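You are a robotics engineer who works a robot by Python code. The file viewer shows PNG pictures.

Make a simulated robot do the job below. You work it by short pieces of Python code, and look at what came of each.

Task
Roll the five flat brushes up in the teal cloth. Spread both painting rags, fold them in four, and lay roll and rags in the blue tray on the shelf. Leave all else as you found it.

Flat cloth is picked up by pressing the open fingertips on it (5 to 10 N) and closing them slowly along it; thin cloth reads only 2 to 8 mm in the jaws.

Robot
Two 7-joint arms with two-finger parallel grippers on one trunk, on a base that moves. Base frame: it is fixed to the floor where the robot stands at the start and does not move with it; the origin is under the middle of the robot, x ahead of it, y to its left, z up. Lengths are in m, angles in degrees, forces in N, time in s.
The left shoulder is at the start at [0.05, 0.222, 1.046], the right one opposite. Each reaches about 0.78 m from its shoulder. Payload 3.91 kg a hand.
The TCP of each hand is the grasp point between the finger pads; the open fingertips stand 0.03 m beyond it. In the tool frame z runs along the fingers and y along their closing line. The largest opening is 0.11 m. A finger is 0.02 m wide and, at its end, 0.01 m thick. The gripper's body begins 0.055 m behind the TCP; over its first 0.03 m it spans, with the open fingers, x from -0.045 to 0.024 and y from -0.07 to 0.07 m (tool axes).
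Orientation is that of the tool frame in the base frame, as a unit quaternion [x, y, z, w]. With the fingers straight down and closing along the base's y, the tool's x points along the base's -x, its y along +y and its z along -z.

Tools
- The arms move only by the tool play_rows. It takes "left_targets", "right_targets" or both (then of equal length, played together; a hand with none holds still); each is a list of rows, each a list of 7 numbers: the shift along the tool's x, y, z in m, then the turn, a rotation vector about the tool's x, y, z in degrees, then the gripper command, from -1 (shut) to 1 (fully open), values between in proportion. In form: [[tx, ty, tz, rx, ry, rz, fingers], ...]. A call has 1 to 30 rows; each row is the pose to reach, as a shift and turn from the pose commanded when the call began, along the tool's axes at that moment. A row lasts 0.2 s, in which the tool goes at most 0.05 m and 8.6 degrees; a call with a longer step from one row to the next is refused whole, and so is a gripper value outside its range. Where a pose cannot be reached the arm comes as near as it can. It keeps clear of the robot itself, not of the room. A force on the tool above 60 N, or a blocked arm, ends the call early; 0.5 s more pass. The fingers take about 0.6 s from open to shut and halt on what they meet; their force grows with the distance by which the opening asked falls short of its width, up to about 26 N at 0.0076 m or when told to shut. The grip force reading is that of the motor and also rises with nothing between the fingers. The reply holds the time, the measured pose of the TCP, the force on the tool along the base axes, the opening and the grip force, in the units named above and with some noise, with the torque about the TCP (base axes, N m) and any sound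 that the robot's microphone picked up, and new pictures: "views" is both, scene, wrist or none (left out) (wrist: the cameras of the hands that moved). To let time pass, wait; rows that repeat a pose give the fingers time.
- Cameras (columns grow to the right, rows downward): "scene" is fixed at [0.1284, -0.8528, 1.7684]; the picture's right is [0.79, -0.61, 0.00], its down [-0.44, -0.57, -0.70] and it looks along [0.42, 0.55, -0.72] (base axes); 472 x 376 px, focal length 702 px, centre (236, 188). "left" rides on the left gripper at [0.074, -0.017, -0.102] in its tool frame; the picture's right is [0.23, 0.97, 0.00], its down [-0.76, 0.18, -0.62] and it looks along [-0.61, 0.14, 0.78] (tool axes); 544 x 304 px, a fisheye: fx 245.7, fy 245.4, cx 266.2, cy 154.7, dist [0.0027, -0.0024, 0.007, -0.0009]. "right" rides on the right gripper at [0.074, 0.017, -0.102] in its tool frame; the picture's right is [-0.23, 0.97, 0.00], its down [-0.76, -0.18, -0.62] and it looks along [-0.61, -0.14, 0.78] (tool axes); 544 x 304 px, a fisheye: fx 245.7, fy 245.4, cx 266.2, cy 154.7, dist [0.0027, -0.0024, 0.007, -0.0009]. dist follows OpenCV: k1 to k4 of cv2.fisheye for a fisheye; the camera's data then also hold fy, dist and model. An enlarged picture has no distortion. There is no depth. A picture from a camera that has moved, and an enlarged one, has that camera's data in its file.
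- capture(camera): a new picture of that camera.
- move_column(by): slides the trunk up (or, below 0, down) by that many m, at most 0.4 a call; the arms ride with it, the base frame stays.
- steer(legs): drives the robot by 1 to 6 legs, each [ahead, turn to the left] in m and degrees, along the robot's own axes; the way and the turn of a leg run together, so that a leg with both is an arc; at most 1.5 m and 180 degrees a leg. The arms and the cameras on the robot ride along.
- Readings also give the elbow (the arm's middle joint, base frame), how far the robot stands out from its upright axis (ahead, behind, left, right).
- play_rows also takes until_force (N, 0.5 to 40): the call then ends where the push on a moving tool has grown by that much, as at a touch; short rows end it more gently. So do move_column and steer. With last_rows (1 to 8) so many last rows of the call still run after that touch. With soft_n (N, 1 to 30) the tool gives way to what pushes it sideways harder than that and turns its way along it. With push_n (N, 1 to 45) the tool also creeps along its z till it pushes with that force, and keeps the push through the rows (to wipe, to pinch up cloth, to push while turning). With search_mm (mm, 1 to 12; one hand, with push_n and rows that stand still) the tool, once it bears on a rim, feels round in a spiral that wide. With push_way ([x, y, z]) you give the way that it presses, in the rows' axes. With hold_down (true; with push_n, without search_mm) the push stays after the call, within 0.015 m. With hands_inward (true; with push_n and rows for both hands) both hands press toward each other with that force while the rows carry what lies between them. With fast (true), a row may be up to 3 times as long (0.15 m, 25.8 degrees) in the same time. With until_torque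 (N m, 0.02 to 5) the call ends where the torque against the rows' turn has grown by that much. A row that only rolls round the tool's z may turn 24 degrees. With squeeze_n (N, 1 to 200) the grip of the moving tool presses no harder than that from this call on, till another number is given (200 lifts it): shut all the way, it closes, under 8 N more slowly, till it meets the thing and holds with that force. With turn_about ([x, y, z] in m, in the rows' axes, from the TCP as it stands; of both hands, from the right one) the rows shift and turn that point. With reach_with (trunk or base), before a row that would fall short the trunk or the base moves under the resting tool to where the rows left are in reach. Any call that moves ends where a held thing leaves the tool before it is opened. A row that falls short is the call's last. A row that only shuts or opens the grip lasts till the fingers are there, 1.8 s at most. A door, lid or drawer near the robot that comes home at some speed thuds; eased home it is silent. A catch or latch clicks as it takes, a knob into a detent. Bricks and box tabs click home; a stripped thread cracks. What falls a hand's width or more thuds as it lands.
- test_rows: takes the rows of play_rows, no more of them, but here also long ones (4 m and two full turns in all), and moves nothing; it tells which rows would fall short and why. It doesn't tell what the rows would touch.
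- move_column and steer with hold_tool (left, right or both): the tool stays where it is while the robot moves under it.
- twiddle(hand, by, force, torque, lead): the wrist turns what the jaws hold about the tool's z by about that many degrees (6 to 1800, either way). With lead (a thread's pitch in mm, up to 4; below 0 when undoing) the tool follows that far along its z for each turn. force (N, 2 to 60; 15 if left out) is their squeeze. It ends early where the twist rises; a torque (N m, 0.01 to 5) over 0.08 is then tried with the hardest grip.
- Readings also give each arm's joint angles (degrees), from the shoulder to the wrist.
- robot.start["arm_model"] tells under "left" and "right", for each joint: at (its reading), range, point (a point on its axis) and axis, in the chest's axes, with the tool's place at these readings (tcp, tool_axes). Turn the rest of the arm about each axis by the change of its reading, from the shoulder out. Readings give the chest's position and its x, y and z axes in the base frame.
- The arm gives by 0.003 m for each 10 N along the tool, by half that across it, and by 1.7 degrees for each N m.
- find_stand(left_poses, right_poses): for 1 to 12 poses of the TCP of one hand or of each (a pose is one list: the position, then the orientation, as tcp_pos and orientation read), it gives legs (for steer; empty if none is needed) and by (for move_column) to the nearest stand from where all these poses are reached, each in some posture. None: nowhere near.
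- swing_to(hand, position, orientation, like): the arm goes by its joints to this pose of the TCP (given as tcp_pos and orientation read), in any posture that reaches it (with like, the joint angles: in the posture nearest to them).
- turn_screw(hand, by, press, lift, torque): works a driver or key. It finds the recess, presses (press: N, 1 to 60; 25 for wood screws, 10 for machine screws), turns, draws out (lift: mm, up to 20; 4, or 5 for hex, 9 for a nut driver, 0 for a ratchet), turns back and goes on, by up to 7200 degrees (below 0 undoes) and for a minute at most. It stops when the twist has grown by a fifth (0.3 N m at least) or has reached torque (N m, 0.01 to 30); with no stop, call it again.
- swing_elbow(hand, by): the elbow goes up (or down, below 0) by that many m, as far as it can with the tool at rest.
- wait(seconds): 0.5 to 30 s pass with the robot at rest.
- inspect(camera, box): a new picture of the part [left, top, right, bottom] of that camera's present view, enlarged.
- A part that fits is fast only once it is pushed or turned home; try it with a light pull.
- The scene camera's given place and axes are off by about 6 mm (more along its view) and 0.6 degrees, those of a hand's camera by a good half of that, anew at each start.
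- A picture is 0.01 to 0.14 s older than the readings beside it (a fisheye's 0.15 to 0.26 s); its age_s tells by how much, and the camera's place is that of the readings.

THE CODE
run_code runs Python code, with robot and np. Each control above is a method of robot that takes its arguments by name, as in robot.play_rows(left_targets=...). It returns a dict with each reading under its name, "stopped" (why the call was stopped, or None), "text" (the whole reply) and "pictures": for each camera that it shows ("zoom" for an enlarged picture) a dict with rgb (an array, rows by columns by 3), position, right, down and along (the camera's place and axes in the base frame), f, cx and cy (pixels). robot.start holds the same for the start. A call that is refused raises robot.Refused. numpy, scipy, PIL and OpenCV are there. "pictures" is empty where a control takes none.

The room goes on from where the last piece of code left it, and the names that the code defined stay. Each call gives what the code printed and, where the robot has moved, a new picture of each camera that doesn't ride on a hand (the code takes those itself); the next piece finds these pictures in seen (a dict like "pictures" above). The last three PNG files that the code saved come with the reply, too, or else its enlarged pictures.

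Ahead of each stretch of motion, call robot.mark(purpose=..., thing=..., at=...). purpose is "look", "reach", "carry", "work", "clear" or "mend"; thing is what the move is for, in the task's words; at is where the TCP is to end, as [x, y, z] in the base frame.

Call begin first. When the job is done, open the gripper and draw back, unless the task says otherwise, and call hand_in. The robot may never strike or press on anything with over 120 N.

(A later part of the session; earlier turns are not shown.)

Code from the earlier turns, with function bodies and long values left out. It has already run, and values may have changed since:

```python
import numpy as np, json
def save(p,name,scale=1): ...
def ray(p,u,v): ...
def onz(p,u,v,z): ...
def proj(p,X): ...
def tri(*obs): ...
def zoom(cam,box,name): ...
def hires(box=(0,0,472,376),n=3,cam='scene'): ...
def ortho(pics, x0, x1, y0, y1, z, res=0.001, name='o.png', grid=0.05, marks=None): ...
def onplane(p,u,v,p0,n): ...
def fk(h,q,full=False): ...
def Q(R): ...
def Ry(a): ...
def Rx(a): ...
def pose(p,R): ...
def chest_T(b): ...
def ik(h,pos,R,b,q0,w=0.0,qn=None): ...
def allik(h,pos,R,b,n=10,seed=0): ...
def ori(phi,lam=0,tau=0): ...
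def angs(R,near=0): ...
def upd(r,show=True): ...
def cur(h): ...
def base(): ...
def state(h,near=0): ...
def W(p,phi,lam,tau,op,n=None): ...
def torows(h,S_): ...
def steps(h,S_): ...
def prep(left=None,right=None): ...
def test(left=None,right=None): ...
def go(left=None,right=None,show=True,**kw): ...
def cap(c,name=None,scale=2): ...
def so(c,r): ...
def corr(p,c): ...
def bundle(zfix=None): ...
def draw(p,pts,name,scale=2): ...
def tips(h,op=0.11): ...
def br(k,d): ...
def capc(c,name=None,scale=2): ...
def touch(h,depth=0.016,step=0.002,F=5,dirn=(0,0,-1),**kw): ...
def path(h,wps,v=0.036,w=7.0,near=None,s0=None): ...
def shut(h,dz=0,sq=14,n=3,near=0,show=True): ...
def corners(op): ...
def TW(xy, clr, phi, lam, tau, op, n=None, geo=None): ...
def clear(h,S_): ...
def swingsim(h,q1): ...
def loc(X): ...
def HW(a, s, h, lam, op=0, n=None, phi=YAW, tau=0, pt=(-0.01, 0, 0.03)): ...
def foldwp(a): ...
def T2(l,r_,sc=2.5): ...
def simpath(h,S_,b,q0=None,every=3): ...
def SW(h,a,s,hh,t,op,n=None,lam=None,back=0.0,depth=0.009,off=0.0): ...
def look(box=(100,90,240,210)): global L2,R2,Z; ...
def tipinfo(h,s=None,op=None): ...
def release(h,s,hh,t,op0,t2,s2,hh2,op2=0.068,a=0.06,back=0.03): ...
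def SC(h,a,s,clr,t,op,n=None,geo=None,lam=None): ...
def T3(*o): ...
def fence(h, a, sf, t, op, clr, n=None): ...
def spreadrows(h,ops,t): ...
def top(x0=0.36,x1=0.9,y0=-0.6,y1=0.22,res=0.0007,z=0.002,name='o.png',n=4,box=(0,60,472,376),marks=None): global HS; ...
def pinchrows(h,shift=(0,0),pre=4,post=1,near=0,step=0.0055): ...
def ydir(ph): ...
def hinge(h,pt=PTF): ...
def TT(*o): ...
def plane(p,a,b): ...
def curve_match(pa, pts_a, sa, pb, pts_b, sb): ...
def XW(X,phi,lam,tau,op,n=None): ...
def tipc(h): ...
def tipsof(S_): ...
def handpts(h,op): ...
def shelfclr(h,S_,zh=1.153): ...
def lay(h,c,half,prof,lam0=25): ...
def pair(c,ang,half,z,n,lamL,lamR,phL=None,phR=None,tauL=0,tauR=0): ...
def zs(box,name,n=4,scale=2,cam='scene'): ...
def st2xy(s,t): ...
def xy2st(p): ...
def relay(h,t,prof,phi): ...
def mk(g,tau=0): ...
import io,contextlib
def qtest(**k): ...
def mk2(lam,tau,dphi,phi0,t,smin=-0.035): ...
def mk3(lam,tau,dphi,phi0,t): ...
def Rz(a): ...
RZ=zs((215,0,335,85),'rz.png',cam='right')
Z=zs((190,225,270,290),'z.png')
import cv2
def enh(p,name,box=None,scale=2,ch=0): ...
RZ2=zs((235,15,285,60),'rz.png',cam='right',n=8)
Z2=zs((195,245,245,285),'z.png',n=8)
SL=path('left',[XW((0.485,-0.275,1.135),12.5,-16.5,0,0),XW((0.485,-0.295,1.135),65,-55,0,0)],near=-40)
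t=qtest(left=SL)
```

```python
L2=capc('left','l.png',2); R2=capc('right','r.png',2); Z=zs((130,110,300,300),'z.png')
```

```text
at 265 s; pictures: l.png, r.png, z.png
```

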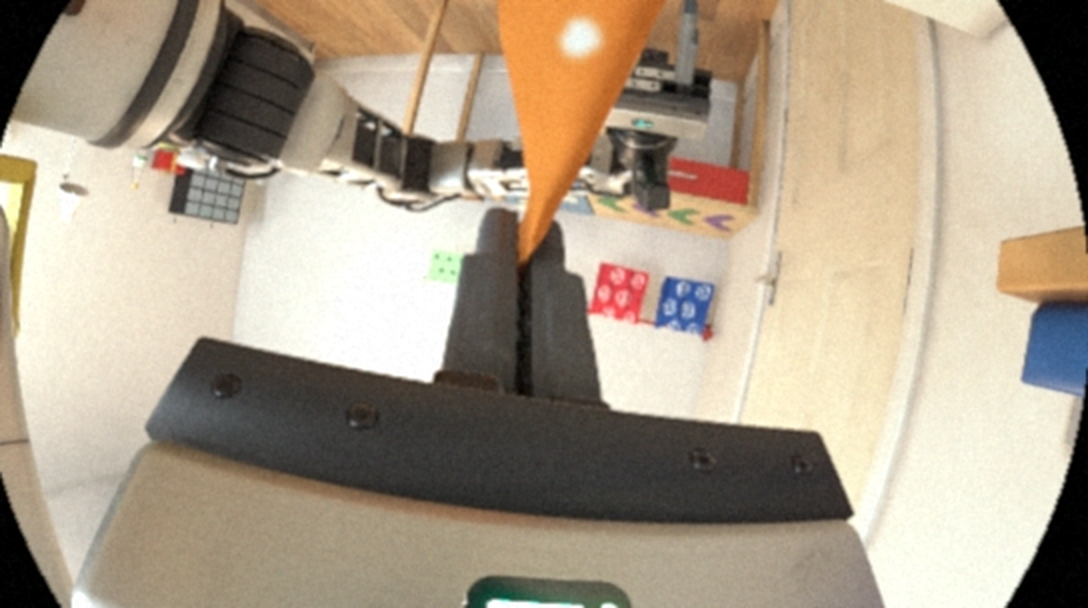

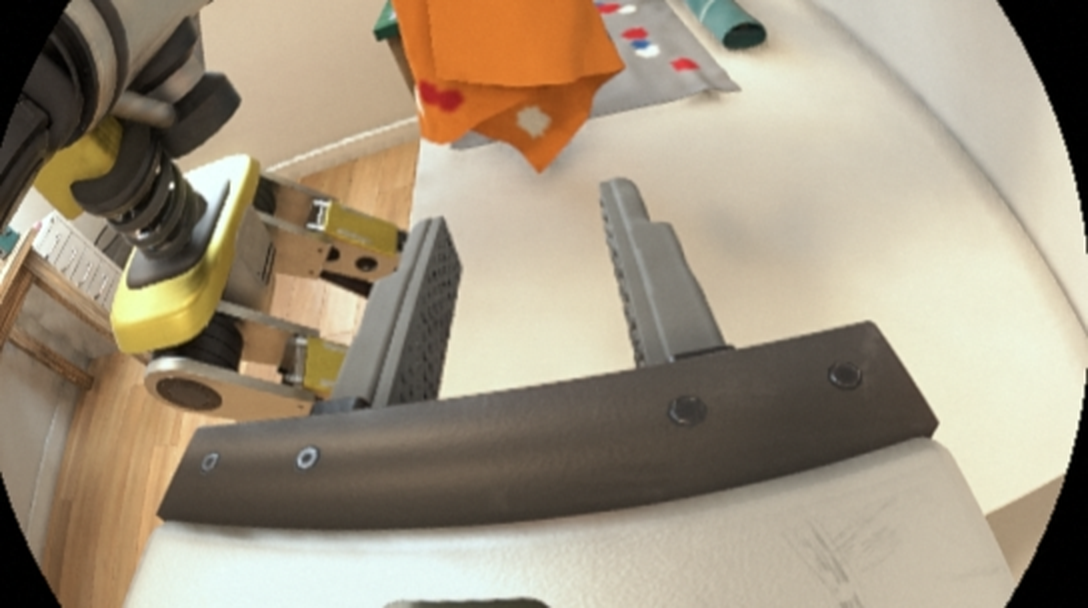

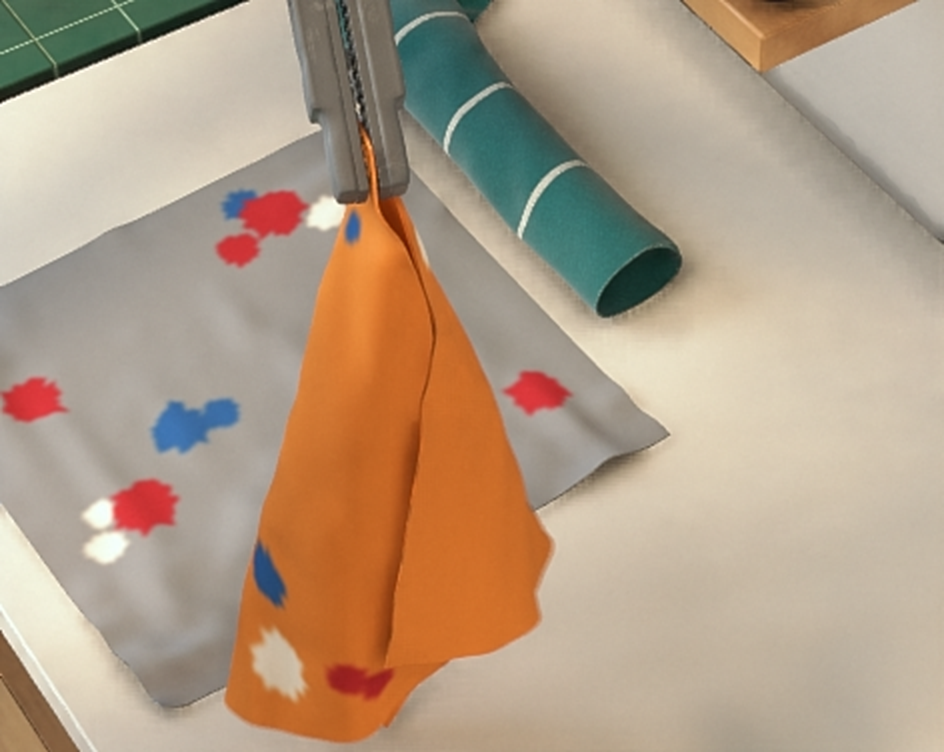

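```python
RZ=zs((195,0,320,92),'rz.png',cam='right'); Z=zs((150,215,255,305),'z.png'); enh(RZ,'e1.png')
```

```text
at 267 s; pictures: rz.png, z.png, e1.png
```

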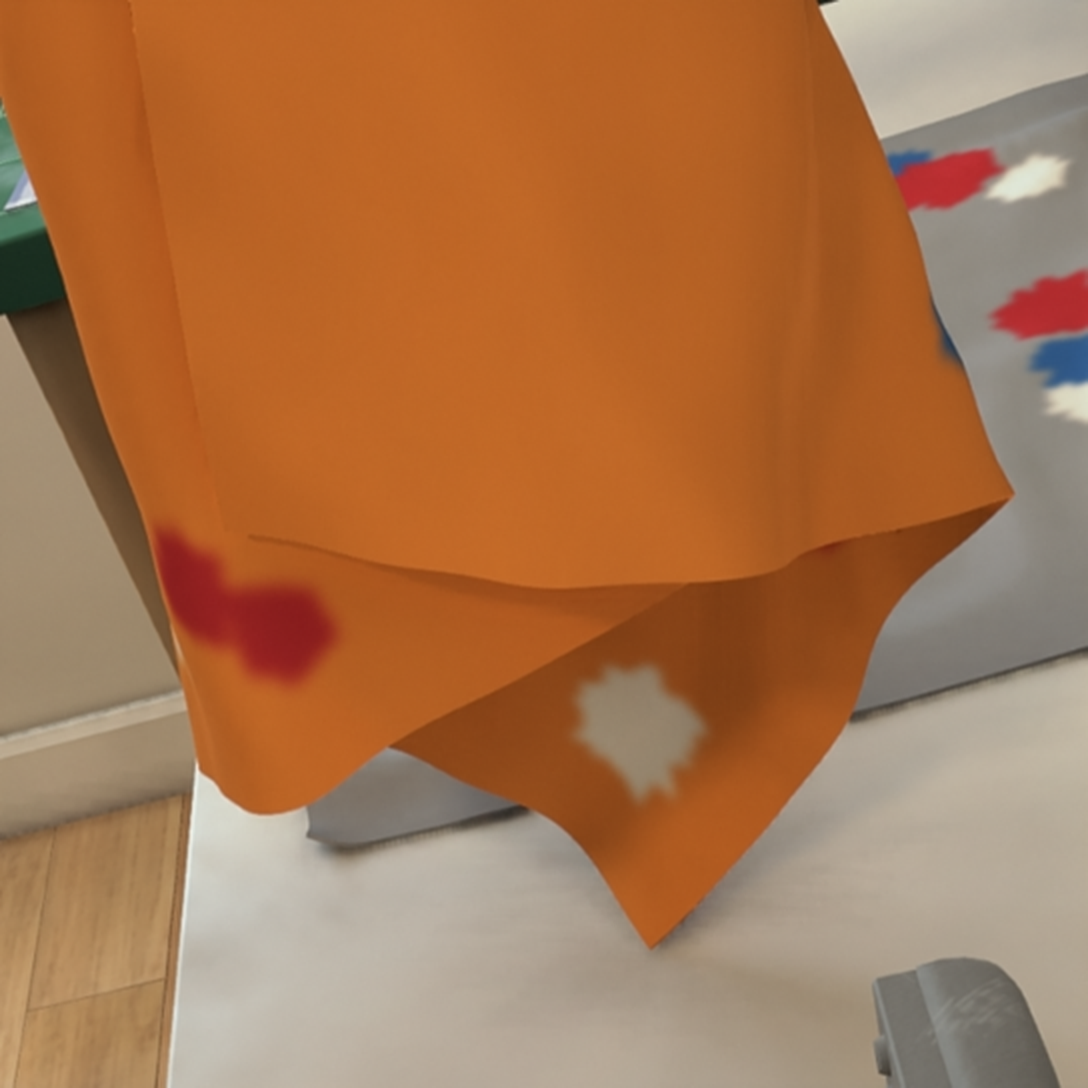

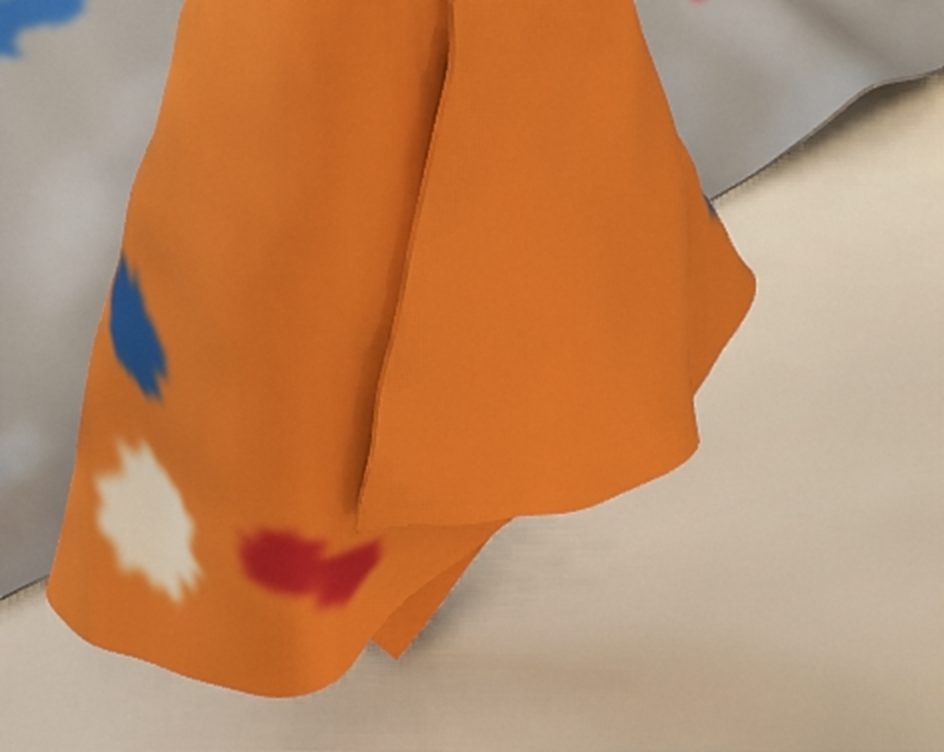

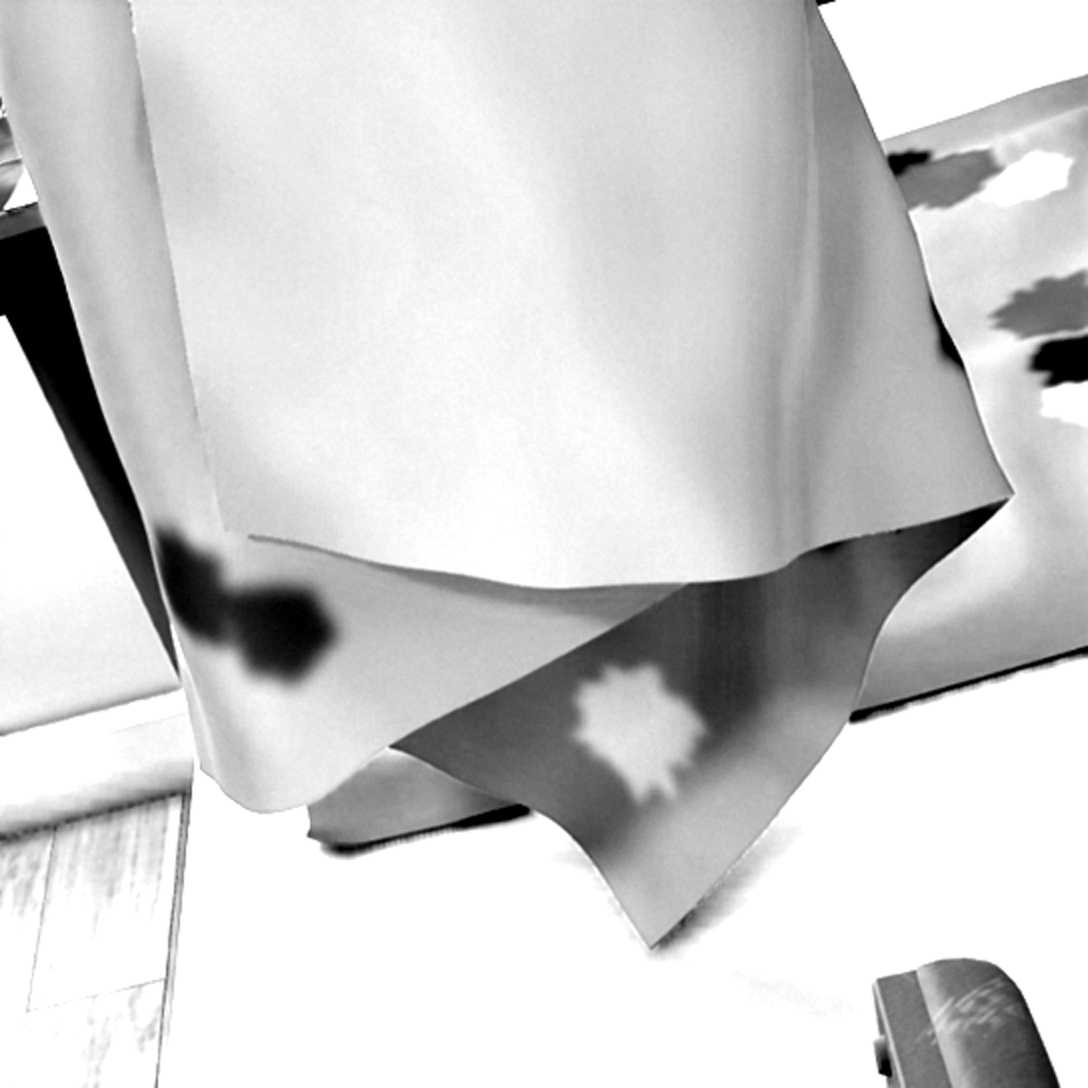

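```python
print('D',TT((RZ,224,530,2),(Z,357,531,2)))
print('red1',TT((RZ,185,583,2),(Z,283,560,2)))
print('red2',TT((RZ,283,635,2),(Z,348,575,2)))
print('red2 r',TT((RZ,338,632,2),(Z,381,545,2)))
print('lobe bottom',TT((RZ,265,813,2),(Z,310,695,2)))
print('C',TT((RZ,652,948,2),(Z,398,659,2)))
print('lobe R',TT((RZ,1014,494,2),(Z,755,285,2)))
curve_match(RZ,[(133,10),(150,150),(175,290),(200,420),(224,530)],2,Z,[(452,0),(448,70),(425,170),(400,300),(378,400),(368,470),(357,531)],2)
curve_match(RZ,[(300,543),(380,563),(470,577),(560,588),(680,582),(770,572)],2,Z,[(357,531),(430,525),(510,518),(580,511),(640,485),(698,448)],2)
curve_match(RZ,[(320,795),(390,745),(480,697),(580,645),(680,587)],2,Z,[(310,695),(345,675),(372,640),(400,605),(450,567),(505,522)],2)
```

```text
D (array([ 0.456 , -0.3108,  0.9165]), [0.0, 0.0])
red1 (array([ 0.446 , -0.3012,  0.9064]), [0.0002, 0.0002])
red2 (array([ 0.4568, -0.3053,  0.8972]), [0.0002, 0.0002])
red2 r (array([ 0.4651, -0.3031,  0.8949]), [0.001, 0.001])
lobe bottom (array([ 0.4443, -0.3083,  0.8732]), [0.0003, 0.0003])
C (array([ 0.4951, -0.2577,  0.7836]), [0.0001, 0.0001])
lobe R (array([ 0.5692, -0.2814,  0.8703]), [0.0002, 0.0002])
(133, 10) (array([ 0.4692, -0.3102,  0.9712]), [0.0001, 0.0001]) [400. 301.]
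(150, 150) (array([ 0.4654, -0.3107,  0.959 ]), [0.0001, 0.0001]) [387. 357.]
(175, 290) (array([ 0.462 , -0.3108,  0.9449]), [0.0, 0.0]) [375. 418.]
(200, 420) (array([ 0.4588, -0.3112,  0.9305]), [0.0, 0.0]) [367. 477.]
(224, 530) (array([ 0.456 , -0.3108,  0.9165]), [0.0, 0.0]) [357. 531.]
(300, 543) (array([ 0.4653, -0.3137,  0.9133]), [0.0, 0.0]) [409. 527.]
(380, 563) (array([ 0.4747, -0.3153,  0.9083]), [0.0, 0.0]) [458. 523.]
(470, 577) (array([ 0.486 , -0.3196,  0.905 ]), [0.0, 0.0]) [523. 517.]
(560, 588) (array([ 0.4973, -0.3232,  0.9019]), [0.0, 0.0]) [586. 509.]
(680, 582) (array([ 0.5132, -0.3222,  0.8971]), [0.0, 0.0]) [652. 477.]
(770, 572) (array([ 0.5256, -0.3197,  0.8931]), [0.0, 0.0]) [698. 448.]
(320, 795) (array([ 0.4531, -0.308 ,  0.8729]), [0.0, 0.0]) [348. 671.]
(390, 745) (array([ 0.4655, -0.3043,  0.8751]), [0.0, 0.0]) [390. 617.]
(480, 697) (array([ 0.481 , -0.3035,  0.8779]), [0.0, 0.0]) [455. 563.]
(580, 645) (array([ 0.496 , -0.3002,  0.8777]), [0.0021, 0.0021]) [505. 522.]
(680, 587) (array([ 0.5064, -0.2929,  0.8726]), [0.01, 0.01]) [505. 522.]
at 267 s; pictures: none, as the robot has not moved
```

```python
P0=tipc('left'); P1=np.array([0.53,-0.30,1.155]); D0=np.array([0.456,-0.3108,0.9165])
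Dp=P1+Rz(80)@(D0-P0); print(P0,Dp)
SL=path('left',[XW(P1,145,-55,0,0,13)],near=65)
zf=ori(70,82,0)[:,2]
SR=path('right',[XW(Dp-zf*0.075+[0.012,-0.004,-0.02],70,82,0,0.04,13)],near=90)
t=qtest(left=SL,right=SR); print(t)
if 'every row' in t and shelfclr('left',SL)>0.012:
    robot.mark(purpose='reach',thing='orange painting rag, second corner',at=[float(v) for v in Dp])
    r=go(left=SL,right=SR)
```

```text
[ 0.4844 -0.2946  1.134 ] [ 0.541  -0.3308  0.9375]
left hand would fall short: row 9, 10, 11, 12, 13 (row 9: the arm would meet the robot's body; short by 0.001 m and 3.0 degrees; the last pose is in reach with the trunk moved by 0.05 m; with reach_with the robot looks for a place from which the rows are in reach)
at 267 s; pictures: scene
```

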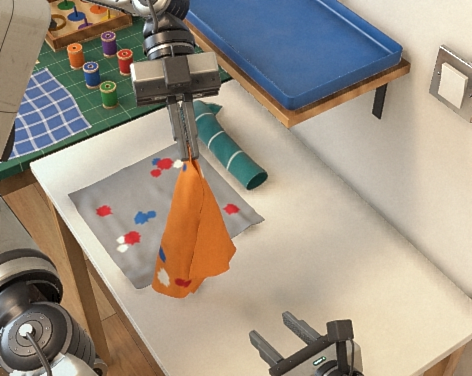

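```python
R2=capc('right','r.png',2); Z=zs((170,140,330,300),'z.png'); RZ=zs((190,0,330,130),'rz.png',cam='right')
print(proj(R2,Dp)*2,proj(Z,Dp)*2,proj(RZ,Dp)*2)
```

```text
[588.6111  13.9032] [432.9249 517.9935] [804.3916 128.3538]
at 267 s; pictures: r.png, z.png, rz.png
```

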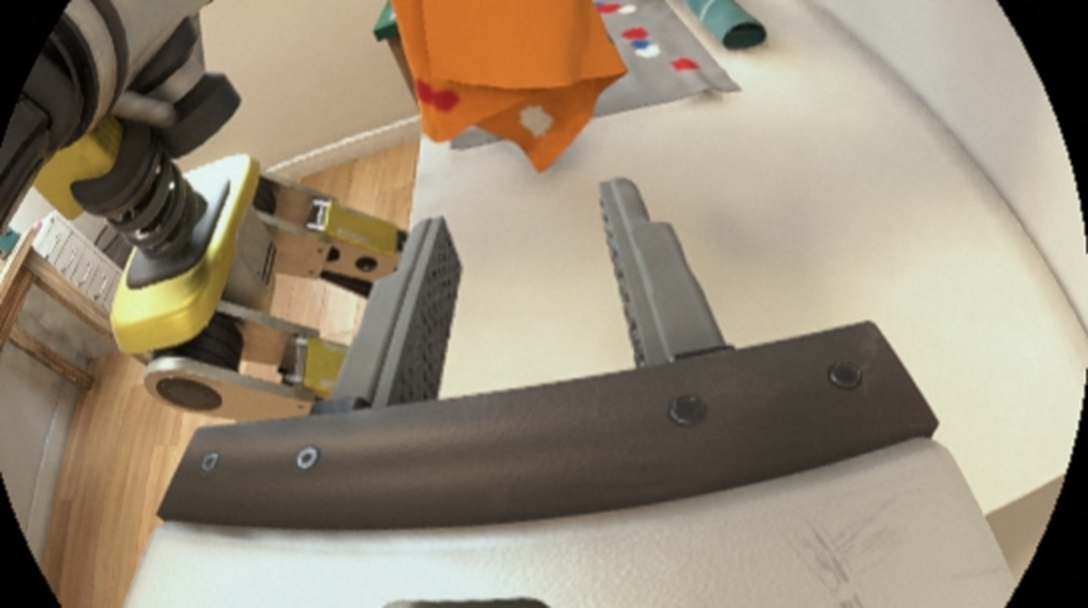

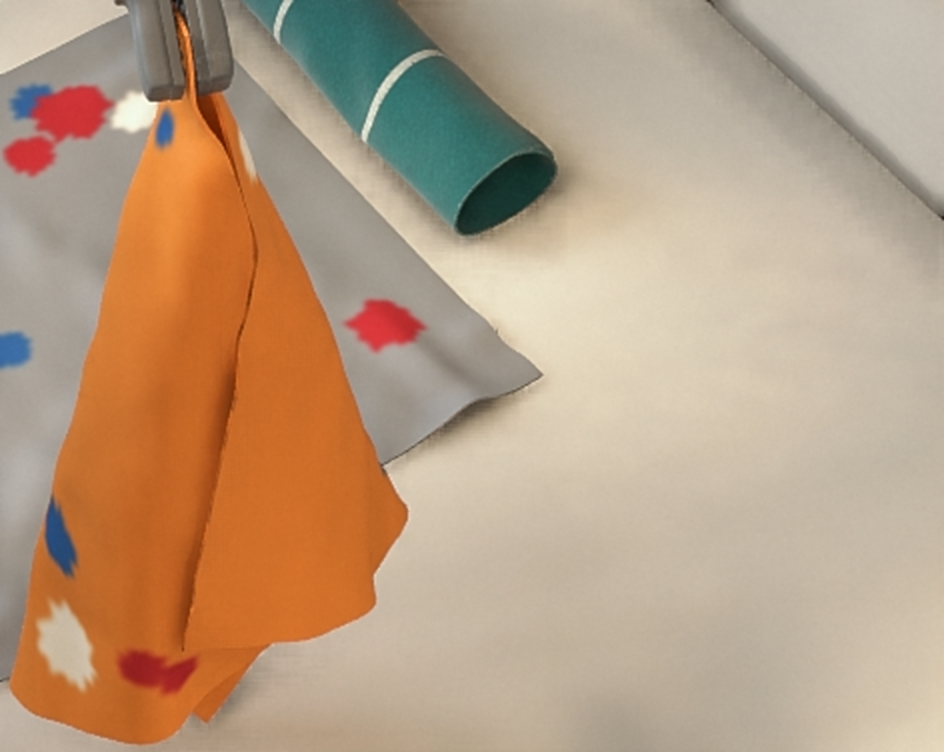

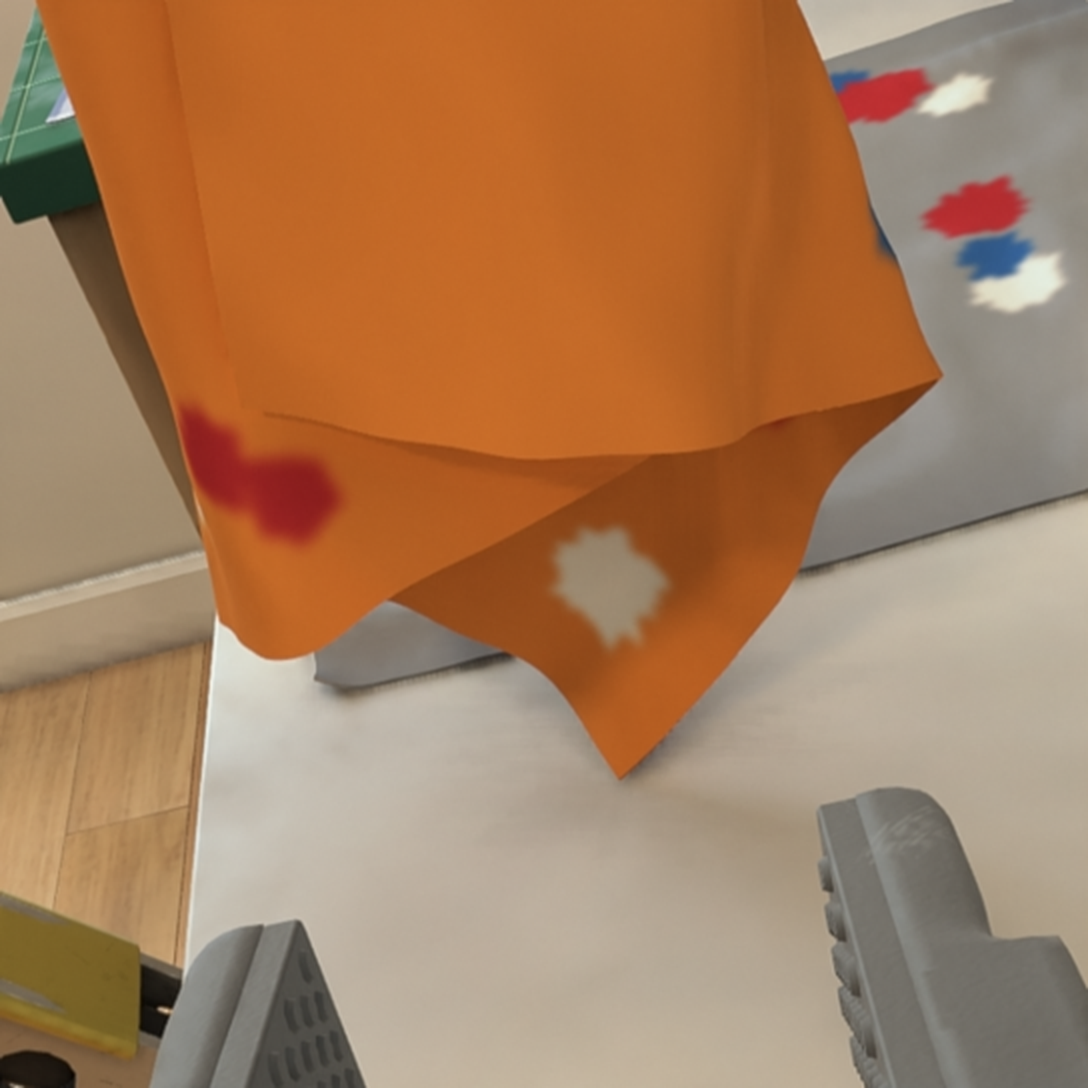

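```python
for P1 in [(0.56,-0.28,1.15),(0.56,-0.25,1.15),(0.58,-0.27,1.15),(0.55,-0.27,1.15)]:
  for phi,lam in [(145,-55),(140,-55),(145,-65),(150,-55)]:
    SL=path('left',[XW(P1,phi,lam,0,0,13)],near=65)
    with contextlib.redirect_stdout(io.StringIO()): sc=shelfclr('left',SL)
    print(P1,phi,lam,round(sc,3),qtest(left=SL)[:150])
```

```text
(0.56, -0.28, 1.15) 145 -55 0.078 left hand would fall short: row 10, 11, 12, 13 (row 10: joint 1, 7 at its end (1 is at the shoulder); short by 0.002 m and 5.0 degrees; another postur
(0.56, -0.28, 1.15) 140 -55 0.077 left hand would fall short: row 11, 12, 13 (row 11: joint 1, 7 at its end (1 is at the shoulder); short by 0.003 m and 6.0 degrees; another posture of
(0.56, -0.28, 1.15) 145 -65 0.078 left hand would fall short: row 10, 11, 12, 13 (row 10: joint 1, 7 at its end (1 is at the shoulder); short by 0.001 m and 5.0 degrees; another postur
(0.56, -0.28, 1.15) 150 -55 0.078 left hand would fall short: row 10, 11, 12, 13 (row 10: joint 1, 7 at its end (1 is at the shoulder); short by 0.003 m and 9.0 degrees; another postur
(0.56, -0.25, 1.15) 145 -55 0.079 left hand would fall short: row 10, 11, 12, 13 (row 10: joint 1, 7 at its end (1 is at the shoulder); short by 0.003 m and 5.0 degrees; another postur
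(0.56, -0.25, 1.15) 140 -55 0.079 left hand would fall short: row 11, 12, 13 (row 11: joint 1, 7 at its end (1 is at the shoulder); short by 0.004 m and 6.0 degrees; another posture of
(0.56, -0.25, 1.15) 145 -65 0.079 left hand would fall short: row 10, 11, 12, 13 (row 10: joint 1, 7 at its end (1 is at the shoulder); short by 0.003 m and 5.0 degrees; another postur
(0.56, -0.25, 1.15) 150 -55 0.079 left hand would fall short: row 10, 11, 12, 13 (row 10: joint 1, 7 at its end (1 is at the shoulder); short by 0.005 m and 9.0 degrees; another postur
(0.58, -0.27, 1.15) 145 -55 0.058 left hand would fall short: row 11, 12, 13 (row 11: joint 1, 7 at its end (1 is at the shoulder); short by 0.004 m and 8.0 degrees; another posture of
(0.58, -0.27, 1.15) 140 -55 0.058 left hand would fall short: row 11, 12, 13 (row 11: joint 1, 7 at its end (1 is at the shoulder); short by 0.002 m and 3.0 degrees; another posture of
(0.58, -0.27, 1.15) 145 -65 0.06 left hand would fall short: row 11, 12, 13 (row 11: joint 1, 7 at its end (1 is at the shoulder); short by 0.004 m and 8.0 degrees; another posture of
(0.58, -0.27, 1.15) 150 -55 0.059 left hand would fall short: row 10, 11, 12, 13 (row 10: joint 1, 7 at its end (1 is at the shoulder); short by 0.004 m and 7.0 degrees; another postur
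(0.55, -0.27, 1.15) 145 -55 0.08 left hand would fall short: row 10, 11, 12, 13 (row 10: joint 1, 7 at its end (1 is at the shoulder); short by 0.002 m and 6.0 degrees; another postur
(0.55, -0.27, 1.15) 140 -55 0.079 left hand would fall short: row 11, 12, 13 (row 11: joint 1, 7 at its end (1 is at the shoulder); short by 0.003 m and 7.0 degrees; another posture of
(0.55, -0.27, 1.15) 145 -65 0.079 left hand would fall short: row 10, 11, 12, 13 (row 10: joint 1, 7 at its end (1 is at the shoulder); short by 0.002 m and 6.0 degrees; another postur
(0.55, -0.27, 1.15) 150 -55 0.08 left hand would fall short: row 9, 10, 11, 12, 13 (row 9: joint 1, 7 at its end (1 is at the shoulder); short by 0.001 m and 4.0 degrees; the last pos
at 267 s; pictures: scene
```

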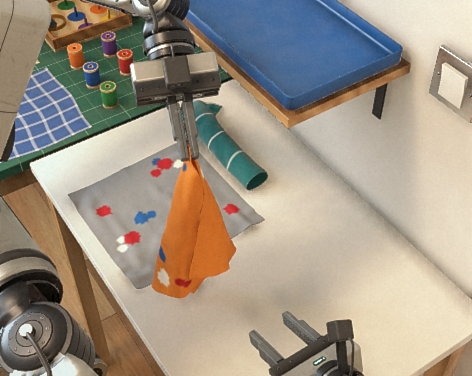

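```python
P1=np.array([0.58,-0.28,1.152])
Dp=P1+Rz(55)@(D0-P0); print(Dp)
SL=path('left',[XW(P1,120,-55,0,0,12)],near=65)
zf=ori(47,82,0)[:,2]; nrm=np.array([np.sin(np.radians(47)),-np.cos(np.radians(47)),0])
SR=path('right',[XW(Dp-zf*0.07+nrm*0.012+[0,0,-0.025],47,82,0,0.04,12)],near=90)
t=qtest(left=SL,right=SR); print(t)
S2=path('right',[XW(Dp-zf*0.07+nrm*0.012+[0,0,-0.025],47,82,0,0.04,12),XW(Dp+zf*0.045+nrm*0.016+[0,0,-0.025],47,82,0,0.04,4)],near=90)
t2=qtest(right=S2); print(t2)
moved=False
if 'every row' in t and 'every row' in t2 and shelfclr('left',SL)>0.012:
    robot.mark(purpose='reach',thing='orange painting rag, second corner',at=[float(v) for v in Dp])
    r=go(left=SL,right=SR); moved=True
```

```text
[ 0.577  -0.3125  0.9345]
every row is in reach
right hand would fall short: row 15, 16 (row 15: joint 3, 7 at its end (1 is at the shoulder); short by 0.021 m and 0.0 degrees; another posture of the arm reaches the last pose; with reach_with the robot looks for a place from which the rows are in reach)
at 267 s; pictures: scene
```

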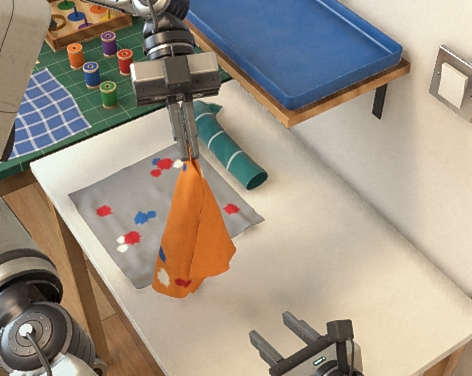

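```python
def nv(ph): return np.array([np.sin(np.radians(ph)),-np.cos(np.radians(ph)),0])
for P1 in [(0.58,-0.28,1.152),(0.56,-0.28,1.152),(0.58,-0.25,1.152),(0.56,-0.31,1.152)]:
  Dp=np.array(P1)+Rz(55)@(D0-P0)
  for ph,la in [(47,82),(47,74),(55,82),(55,74),(47,90)]:
    zf=ori(ph,la,0)[:,2]; nrm=nv(ph)
    S2=path('right',[XW(Dp-zf*0.07+nrm*0.012+[0,0,-0.025],ph,la,0,0.04,12),XW(Dp+zf*0.045+nrm*0.016+[0,0,-0.025],ph,la,0,0.04,4),XW(Dp+zf*0.035+nrm*0.016+[0,0,0.012],ph,la,0,0.04,2),XW(Dp+[0,-0.13,0.06],75,50,0,0.0,7)],near=90)
    print(P1,ph,la,qtest(right=S2)[:170])
```

```text
(0.58, -0.28, 1.152) 47 82 right hand would fall short: row 14, 15, 16, 17 (row 14: joint 3, 7 at its end (1 is at the shoulder); short by 0.005 m and 0.0 degrees; another posture of the arm reache
(0.58, -0.28, 1.152) 47 74 every row is in reach
(0.58, -0.28, 1.152) 55 82 every row is in reach
(0.58, -0.28, 1.152) 55 74 every row is in reach
(0.58, -0.28, 1.152) 47 90 right hand would fall short: row 14, 15, 16, 17, 18, 19 (row 14: joint 3, 7 at its end (1 is at the shoulder); short by 0.02 m and 0.0 degrees; another posture of the arm
(0.56, -0.28, 1.152) 47 82 right hand would fall short: row 14, 15, 16, 17, 18, 19, 20, 21, 22, 23 (row 14: joint 3 at its end (1 is at the shoulder); short by 0.008 m and 0.0 degrees; another post
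(0.56, -0.28, 1.152) 47 74 right hand would fall short: row 20, 21, 22, 23, 24, 25 (row 20: joint 7 at its end (1 is at the shoulder); short by 0.015 m and 2.0 degrees; another posture of the arm r
(0.56, -0.28, 1.152) 55 82 every row is in reach
(0.56, -0.28, 1.152) 55 74 every row is in reach
(0.56, -0.28, 1.152) 47 90 right hand would fall short: row 14, 15, 16, 17, 18, 19 (row 14: joint 3, 7 at its end (1 is at the shoulder); short by 0.014 m and 0.0 degrees; another posture of the ar
(0.58, -0.25, 1.152) 47 82 right hand would fall short: row 13, 14, 15, 16, 17, 18, 19, 20, 21, 22, 23, 24, 25 (row 13: joint 3 at its end (1 is at the shoulder); short by 0.007 m and 0.0 degrees; 
(0.58, -0.25, 1.152) 47 74 every row is in reach
(0.58, -0.25, 1.152) 55 82 every row is in reach
(0.58, -0.25, 1.152) 55 74 every row is in reach
(0.58, -0.25, 1.152) 47 90 right hand would fall short: row 13, 14, 15, 16, 17, 18, 19 (row 13: joint 3, 7 at its end (1 is at the shoulder); short by 0.015 m and 0.0 degrees; another posture of th
(0.56, -0.31, 1.152) 47 82 every row is in reach
(0.56, -0.31, 1.152) 47 74 right hand would fall short: row 17, 18 (row 17: joint 3 at its end (1 is at the shoulder); short by 0.006 m and 0.0 degrees; another posture of the arm reaches the last 
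(0.56, -0.31, 1.152) 55 82 every row is in reach
(0.56, -0.31, 1.152) 55 74 every row is in reach
(0.56, -0.31, 1.152) 47 90 right hand would fall short: row 15, 16, 17 (row 15: joint 3, 7 at its end (1 is at the shoulder); short by 0.014 m and 0.0 degrees; another posture of the arm reaches th
at 267 s; pictures: scene
```

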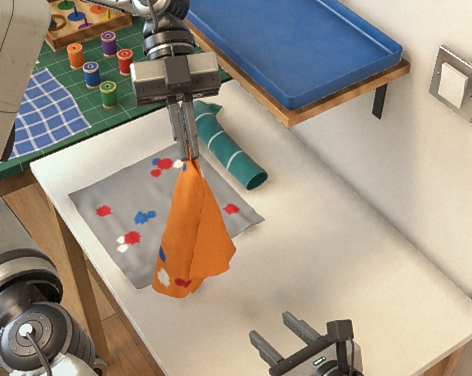

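```python
P1=np.array([0.575,-0.285,1.152]); Dp=P1+Rz(55)@(D0-P0)
SL=path('left',[XW(P1,120,-55,0,0,12)],near=65)
zf=ori(57,78,0)[:,2]
SR=path('right',[XW(Dp-zf*0.065+nv(57)*0.012+[0,0,-0.022],57,78,0,0.04,12)],near=90)
t=qtest(left=SL,right=SR); print(t)
if 'every row' in t and shelfclr('left',SL)>0.012:
    robot.mark(purpose='reach',thing='orange painting rag, second corner',at=[float(v) for v in Dp])
    r=go(left=SL,right=SR)
```

```text
every row is in reach
left hand-shelf 0.060
left [ 0.5634 -0.2634  1.1697] [120.  -55.   -0.1] open 0.002 gf 13.1 F [1.0, -2.6, -1.0] q [164, 8, -129, 100, -4, 22, 164] el [0.312, 0.097, 1.328]
right [ 0.5309 -0.4024  0.9325] [57.1 78.  -0.3] open 0.0418 gf 0.0 F [-0.7, -6.4, -3.5] q [103, 104, -117, 128, -19, 30, -89] el [0.168, -0.667, 1.025]
t 270.1 stopped None chest [0.1687, -0.1514, 1.0455] {}
["left joints allow a turn about the tool's z of: [360.0, -30.0]", "right joints allow a turn about the tool's z of: [340.0, -110.0]"]
at 270 s; pictures: scene
```

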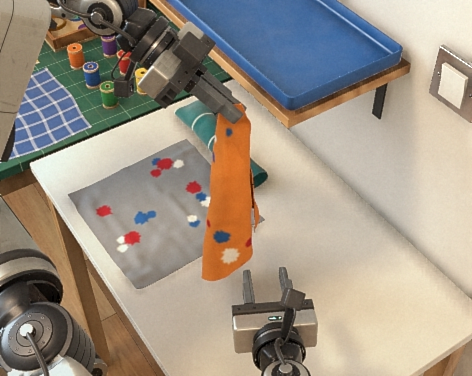

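```python
import time
time.sleep(2.0)
R2=capc('right','r.png',2); Z=zs((195,180,295,290),'z.png'); RZ=zs((190,0,330,130),'rz.png',cam='right')
print(proj(R2,Dp)*2,proj(Z,Dp)*2,proj(RZ,Dp)*2)
```

```text
[488.8448 112.4126] [520.6691 384.9025] [445.2649 550.4592]
at 272 s; pictures: r.png, z.png, rz.png
```

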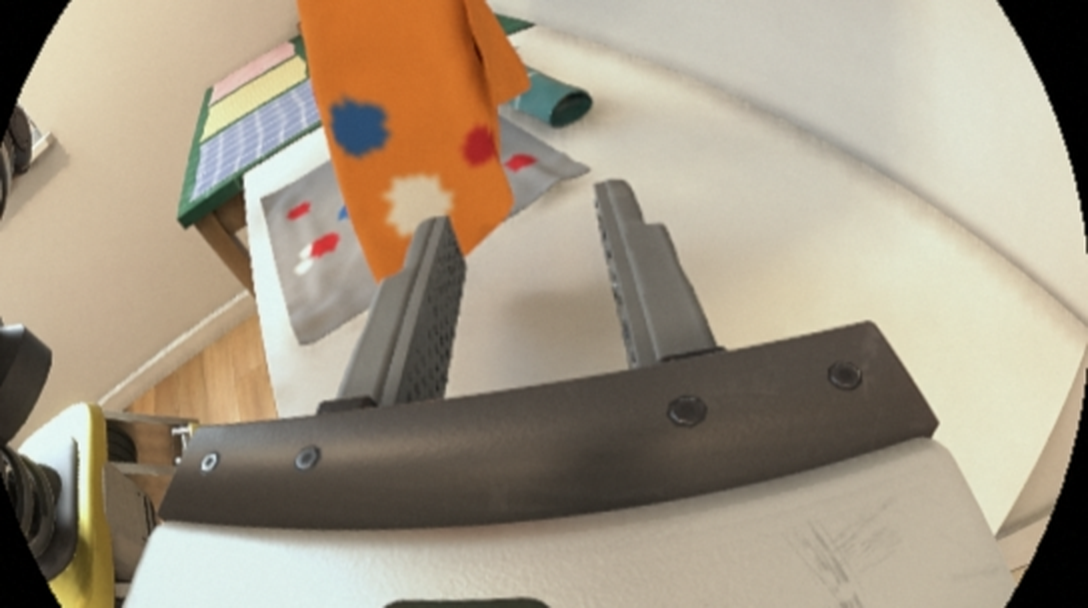

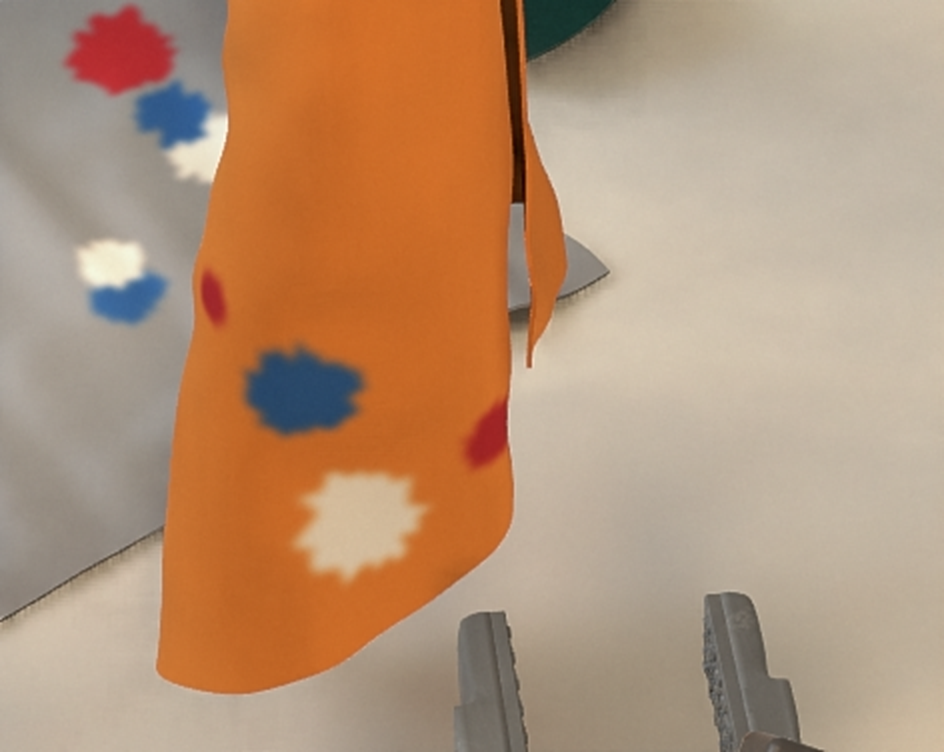

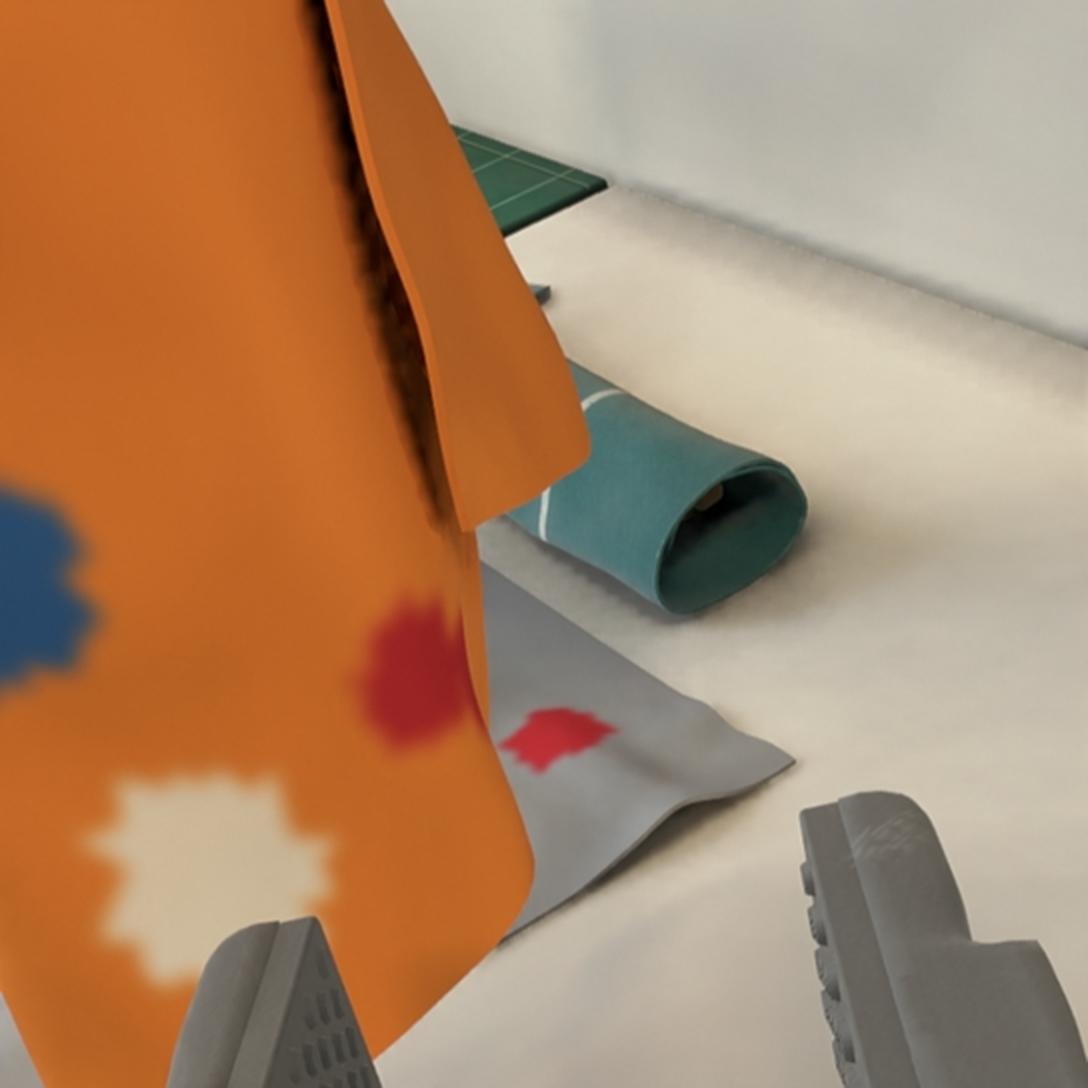

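```python
D1,e=TT((RZ,463,529,2),(Z,529,367,2)); print(D1,e)
u=np.array([np.cos(np.radians(57)),np.sin(np.radians(57)),0]); n=nv(57)
def loc(X): d=X-D1; return np.round([d@u,d@n,d[2]],4)
print('tip',loc(tipc('right')))
print('red',loc(TT((RZ,415,670,2),(Z,488,435,2))[0]),'white',loc(TT((RZ,215,875,2),(Z,362,522,2))[0]),'lobe corner',loc(TT((RZ,533,880,2),(Z,513,520,2))[0]))
print('flap bulge',loc(TT((RZ,590,450,2),(Z,566,270,2))[0]))
old={'b1':(0.4653,-0.3137,0.9133),'b2':(0.4747,-0.3153,0.9083),'b3':(0.486,-0.3196,0.905),'b4':(0.4973,-0.3232,0.9019),'b5':(0.5132,-0.3222,0.8971),'b6':(0.5256,-0.3197,0.8931),'red1':(0.446,-0.3012,0.9064),'red2':(0.4568,-0.3053,0.8972),'l1':(0.4531,-0.308,0.8729),'l2':(0.4655,-0.3043,0.8751),'l3':(0.481,-0.3035,0.8779),'l4':(0.496,-0.3002,0.8777)}
for k,v in old.items():
    X=D1+Rz(55)@(np.array(v)-D0); print(k,loc(X),np.round(proj(RZ,X)*2),np.round(proj(Z,X)*2))
```

```text
[ 0.5767 -0.3142  0.934 ] [0.0003, 0.0003]
tip [-0.0696  0.0096 -0.0077]
red [-0.0095 -0.0095 -0.0107] white [-0.0202 -0.0392 -0.0251] lobe corner [-0.0082 -0.0038 -0.0445]
flap bulge [ 0.0393  0.0133 -0.0128]
b1 [ 0.0092  0.0032 -0.0032] [499. 508.] [537. 345.]
b2 [ 0.0185  0.0051 -0.0082] [524. 507.] [541. 327.]
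b3 [ 0.0297  0.0098 -0.0115] [564. 481.] [556. 298.]
b4 [ 0.0408  0.0138 -0.0146] [595. 458.] [567. 270.]
b5 [ 0.0568  0.0134 -0.0194] [594. 440.] [558. 233.]
b6 [ 0.0692  0.0113 -0.0234] [583. 432.] [543. 205.]
red1 [-0.0097 -0.0099 -0.0101] [407. 670.] [488. 432.]
red2 [ 0.001  -0.0055 -0.0193] [467. 680.] [503. 420.]
l1 [-0.0028 -0.0029 -0.0436] [536. 849.] [514. 499.]
l2 [ 0.0097 -0.0062 -0.0414] [507. 786.] [495. 452.]
l3 [ 0.0252 -0.0064 -0.0386] [499. 706.] [487. 393.]
l4 [ 0.0403 -0.0092 -0.0388] [481. 655.] [469. 345.]
at 272 s; pictures: none, as the robot has not moved
```

```python
def LW(uu,nn,zz,op,k): return XW(D1+u*uu+n*(nn+op/2)+[0,0,zz],57,78,0,op,k)
SR=path('right',[LW(0.0,0.007,-0.021,0.04,3),LW(0.036,0.003,-0.027,0.04,3),LW(0.036,-0.001,-0.012,0.04,2),LW(0.029,-0.001,0.005,0.04,2)],near=57)
t=qtest(right=SR); print(t)
if 'every row' in t:
    r=go(right=SR)
    time.sleep(0.5)
    Z=zs((205,170,305,280),'z.png'); RZ=zs((190,40,330,170),'rz.png',cam='right')
```

```text
every row is in reach
left [ 0.5631 -0.2634  1.1696] [119.8 -55.   -0.1] open 0.002 gf 13.1 F [1.6, -2.9, -0.8] q [164, 8, -129, 100, -4, 22, 164] el [0.313, 0.098, 1.327]
right [ 0.5925 -0.3245  0.9454] [57.1 78.   0.2] open 0.0418 gf 0.1 F [0.8, -5.3, -2.7] q [111, 80, -126, 126, 4, 12, -103] el [0.282, -0.665, 1.058]
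t 274.5 stopped None chest [0.1686, -0.1514, 1.0455] {}
["right joints allow a turn about the tool's z of: [300.0, -140.0]"]
at 275 s; pictures: scene, z.png, rz.png
```

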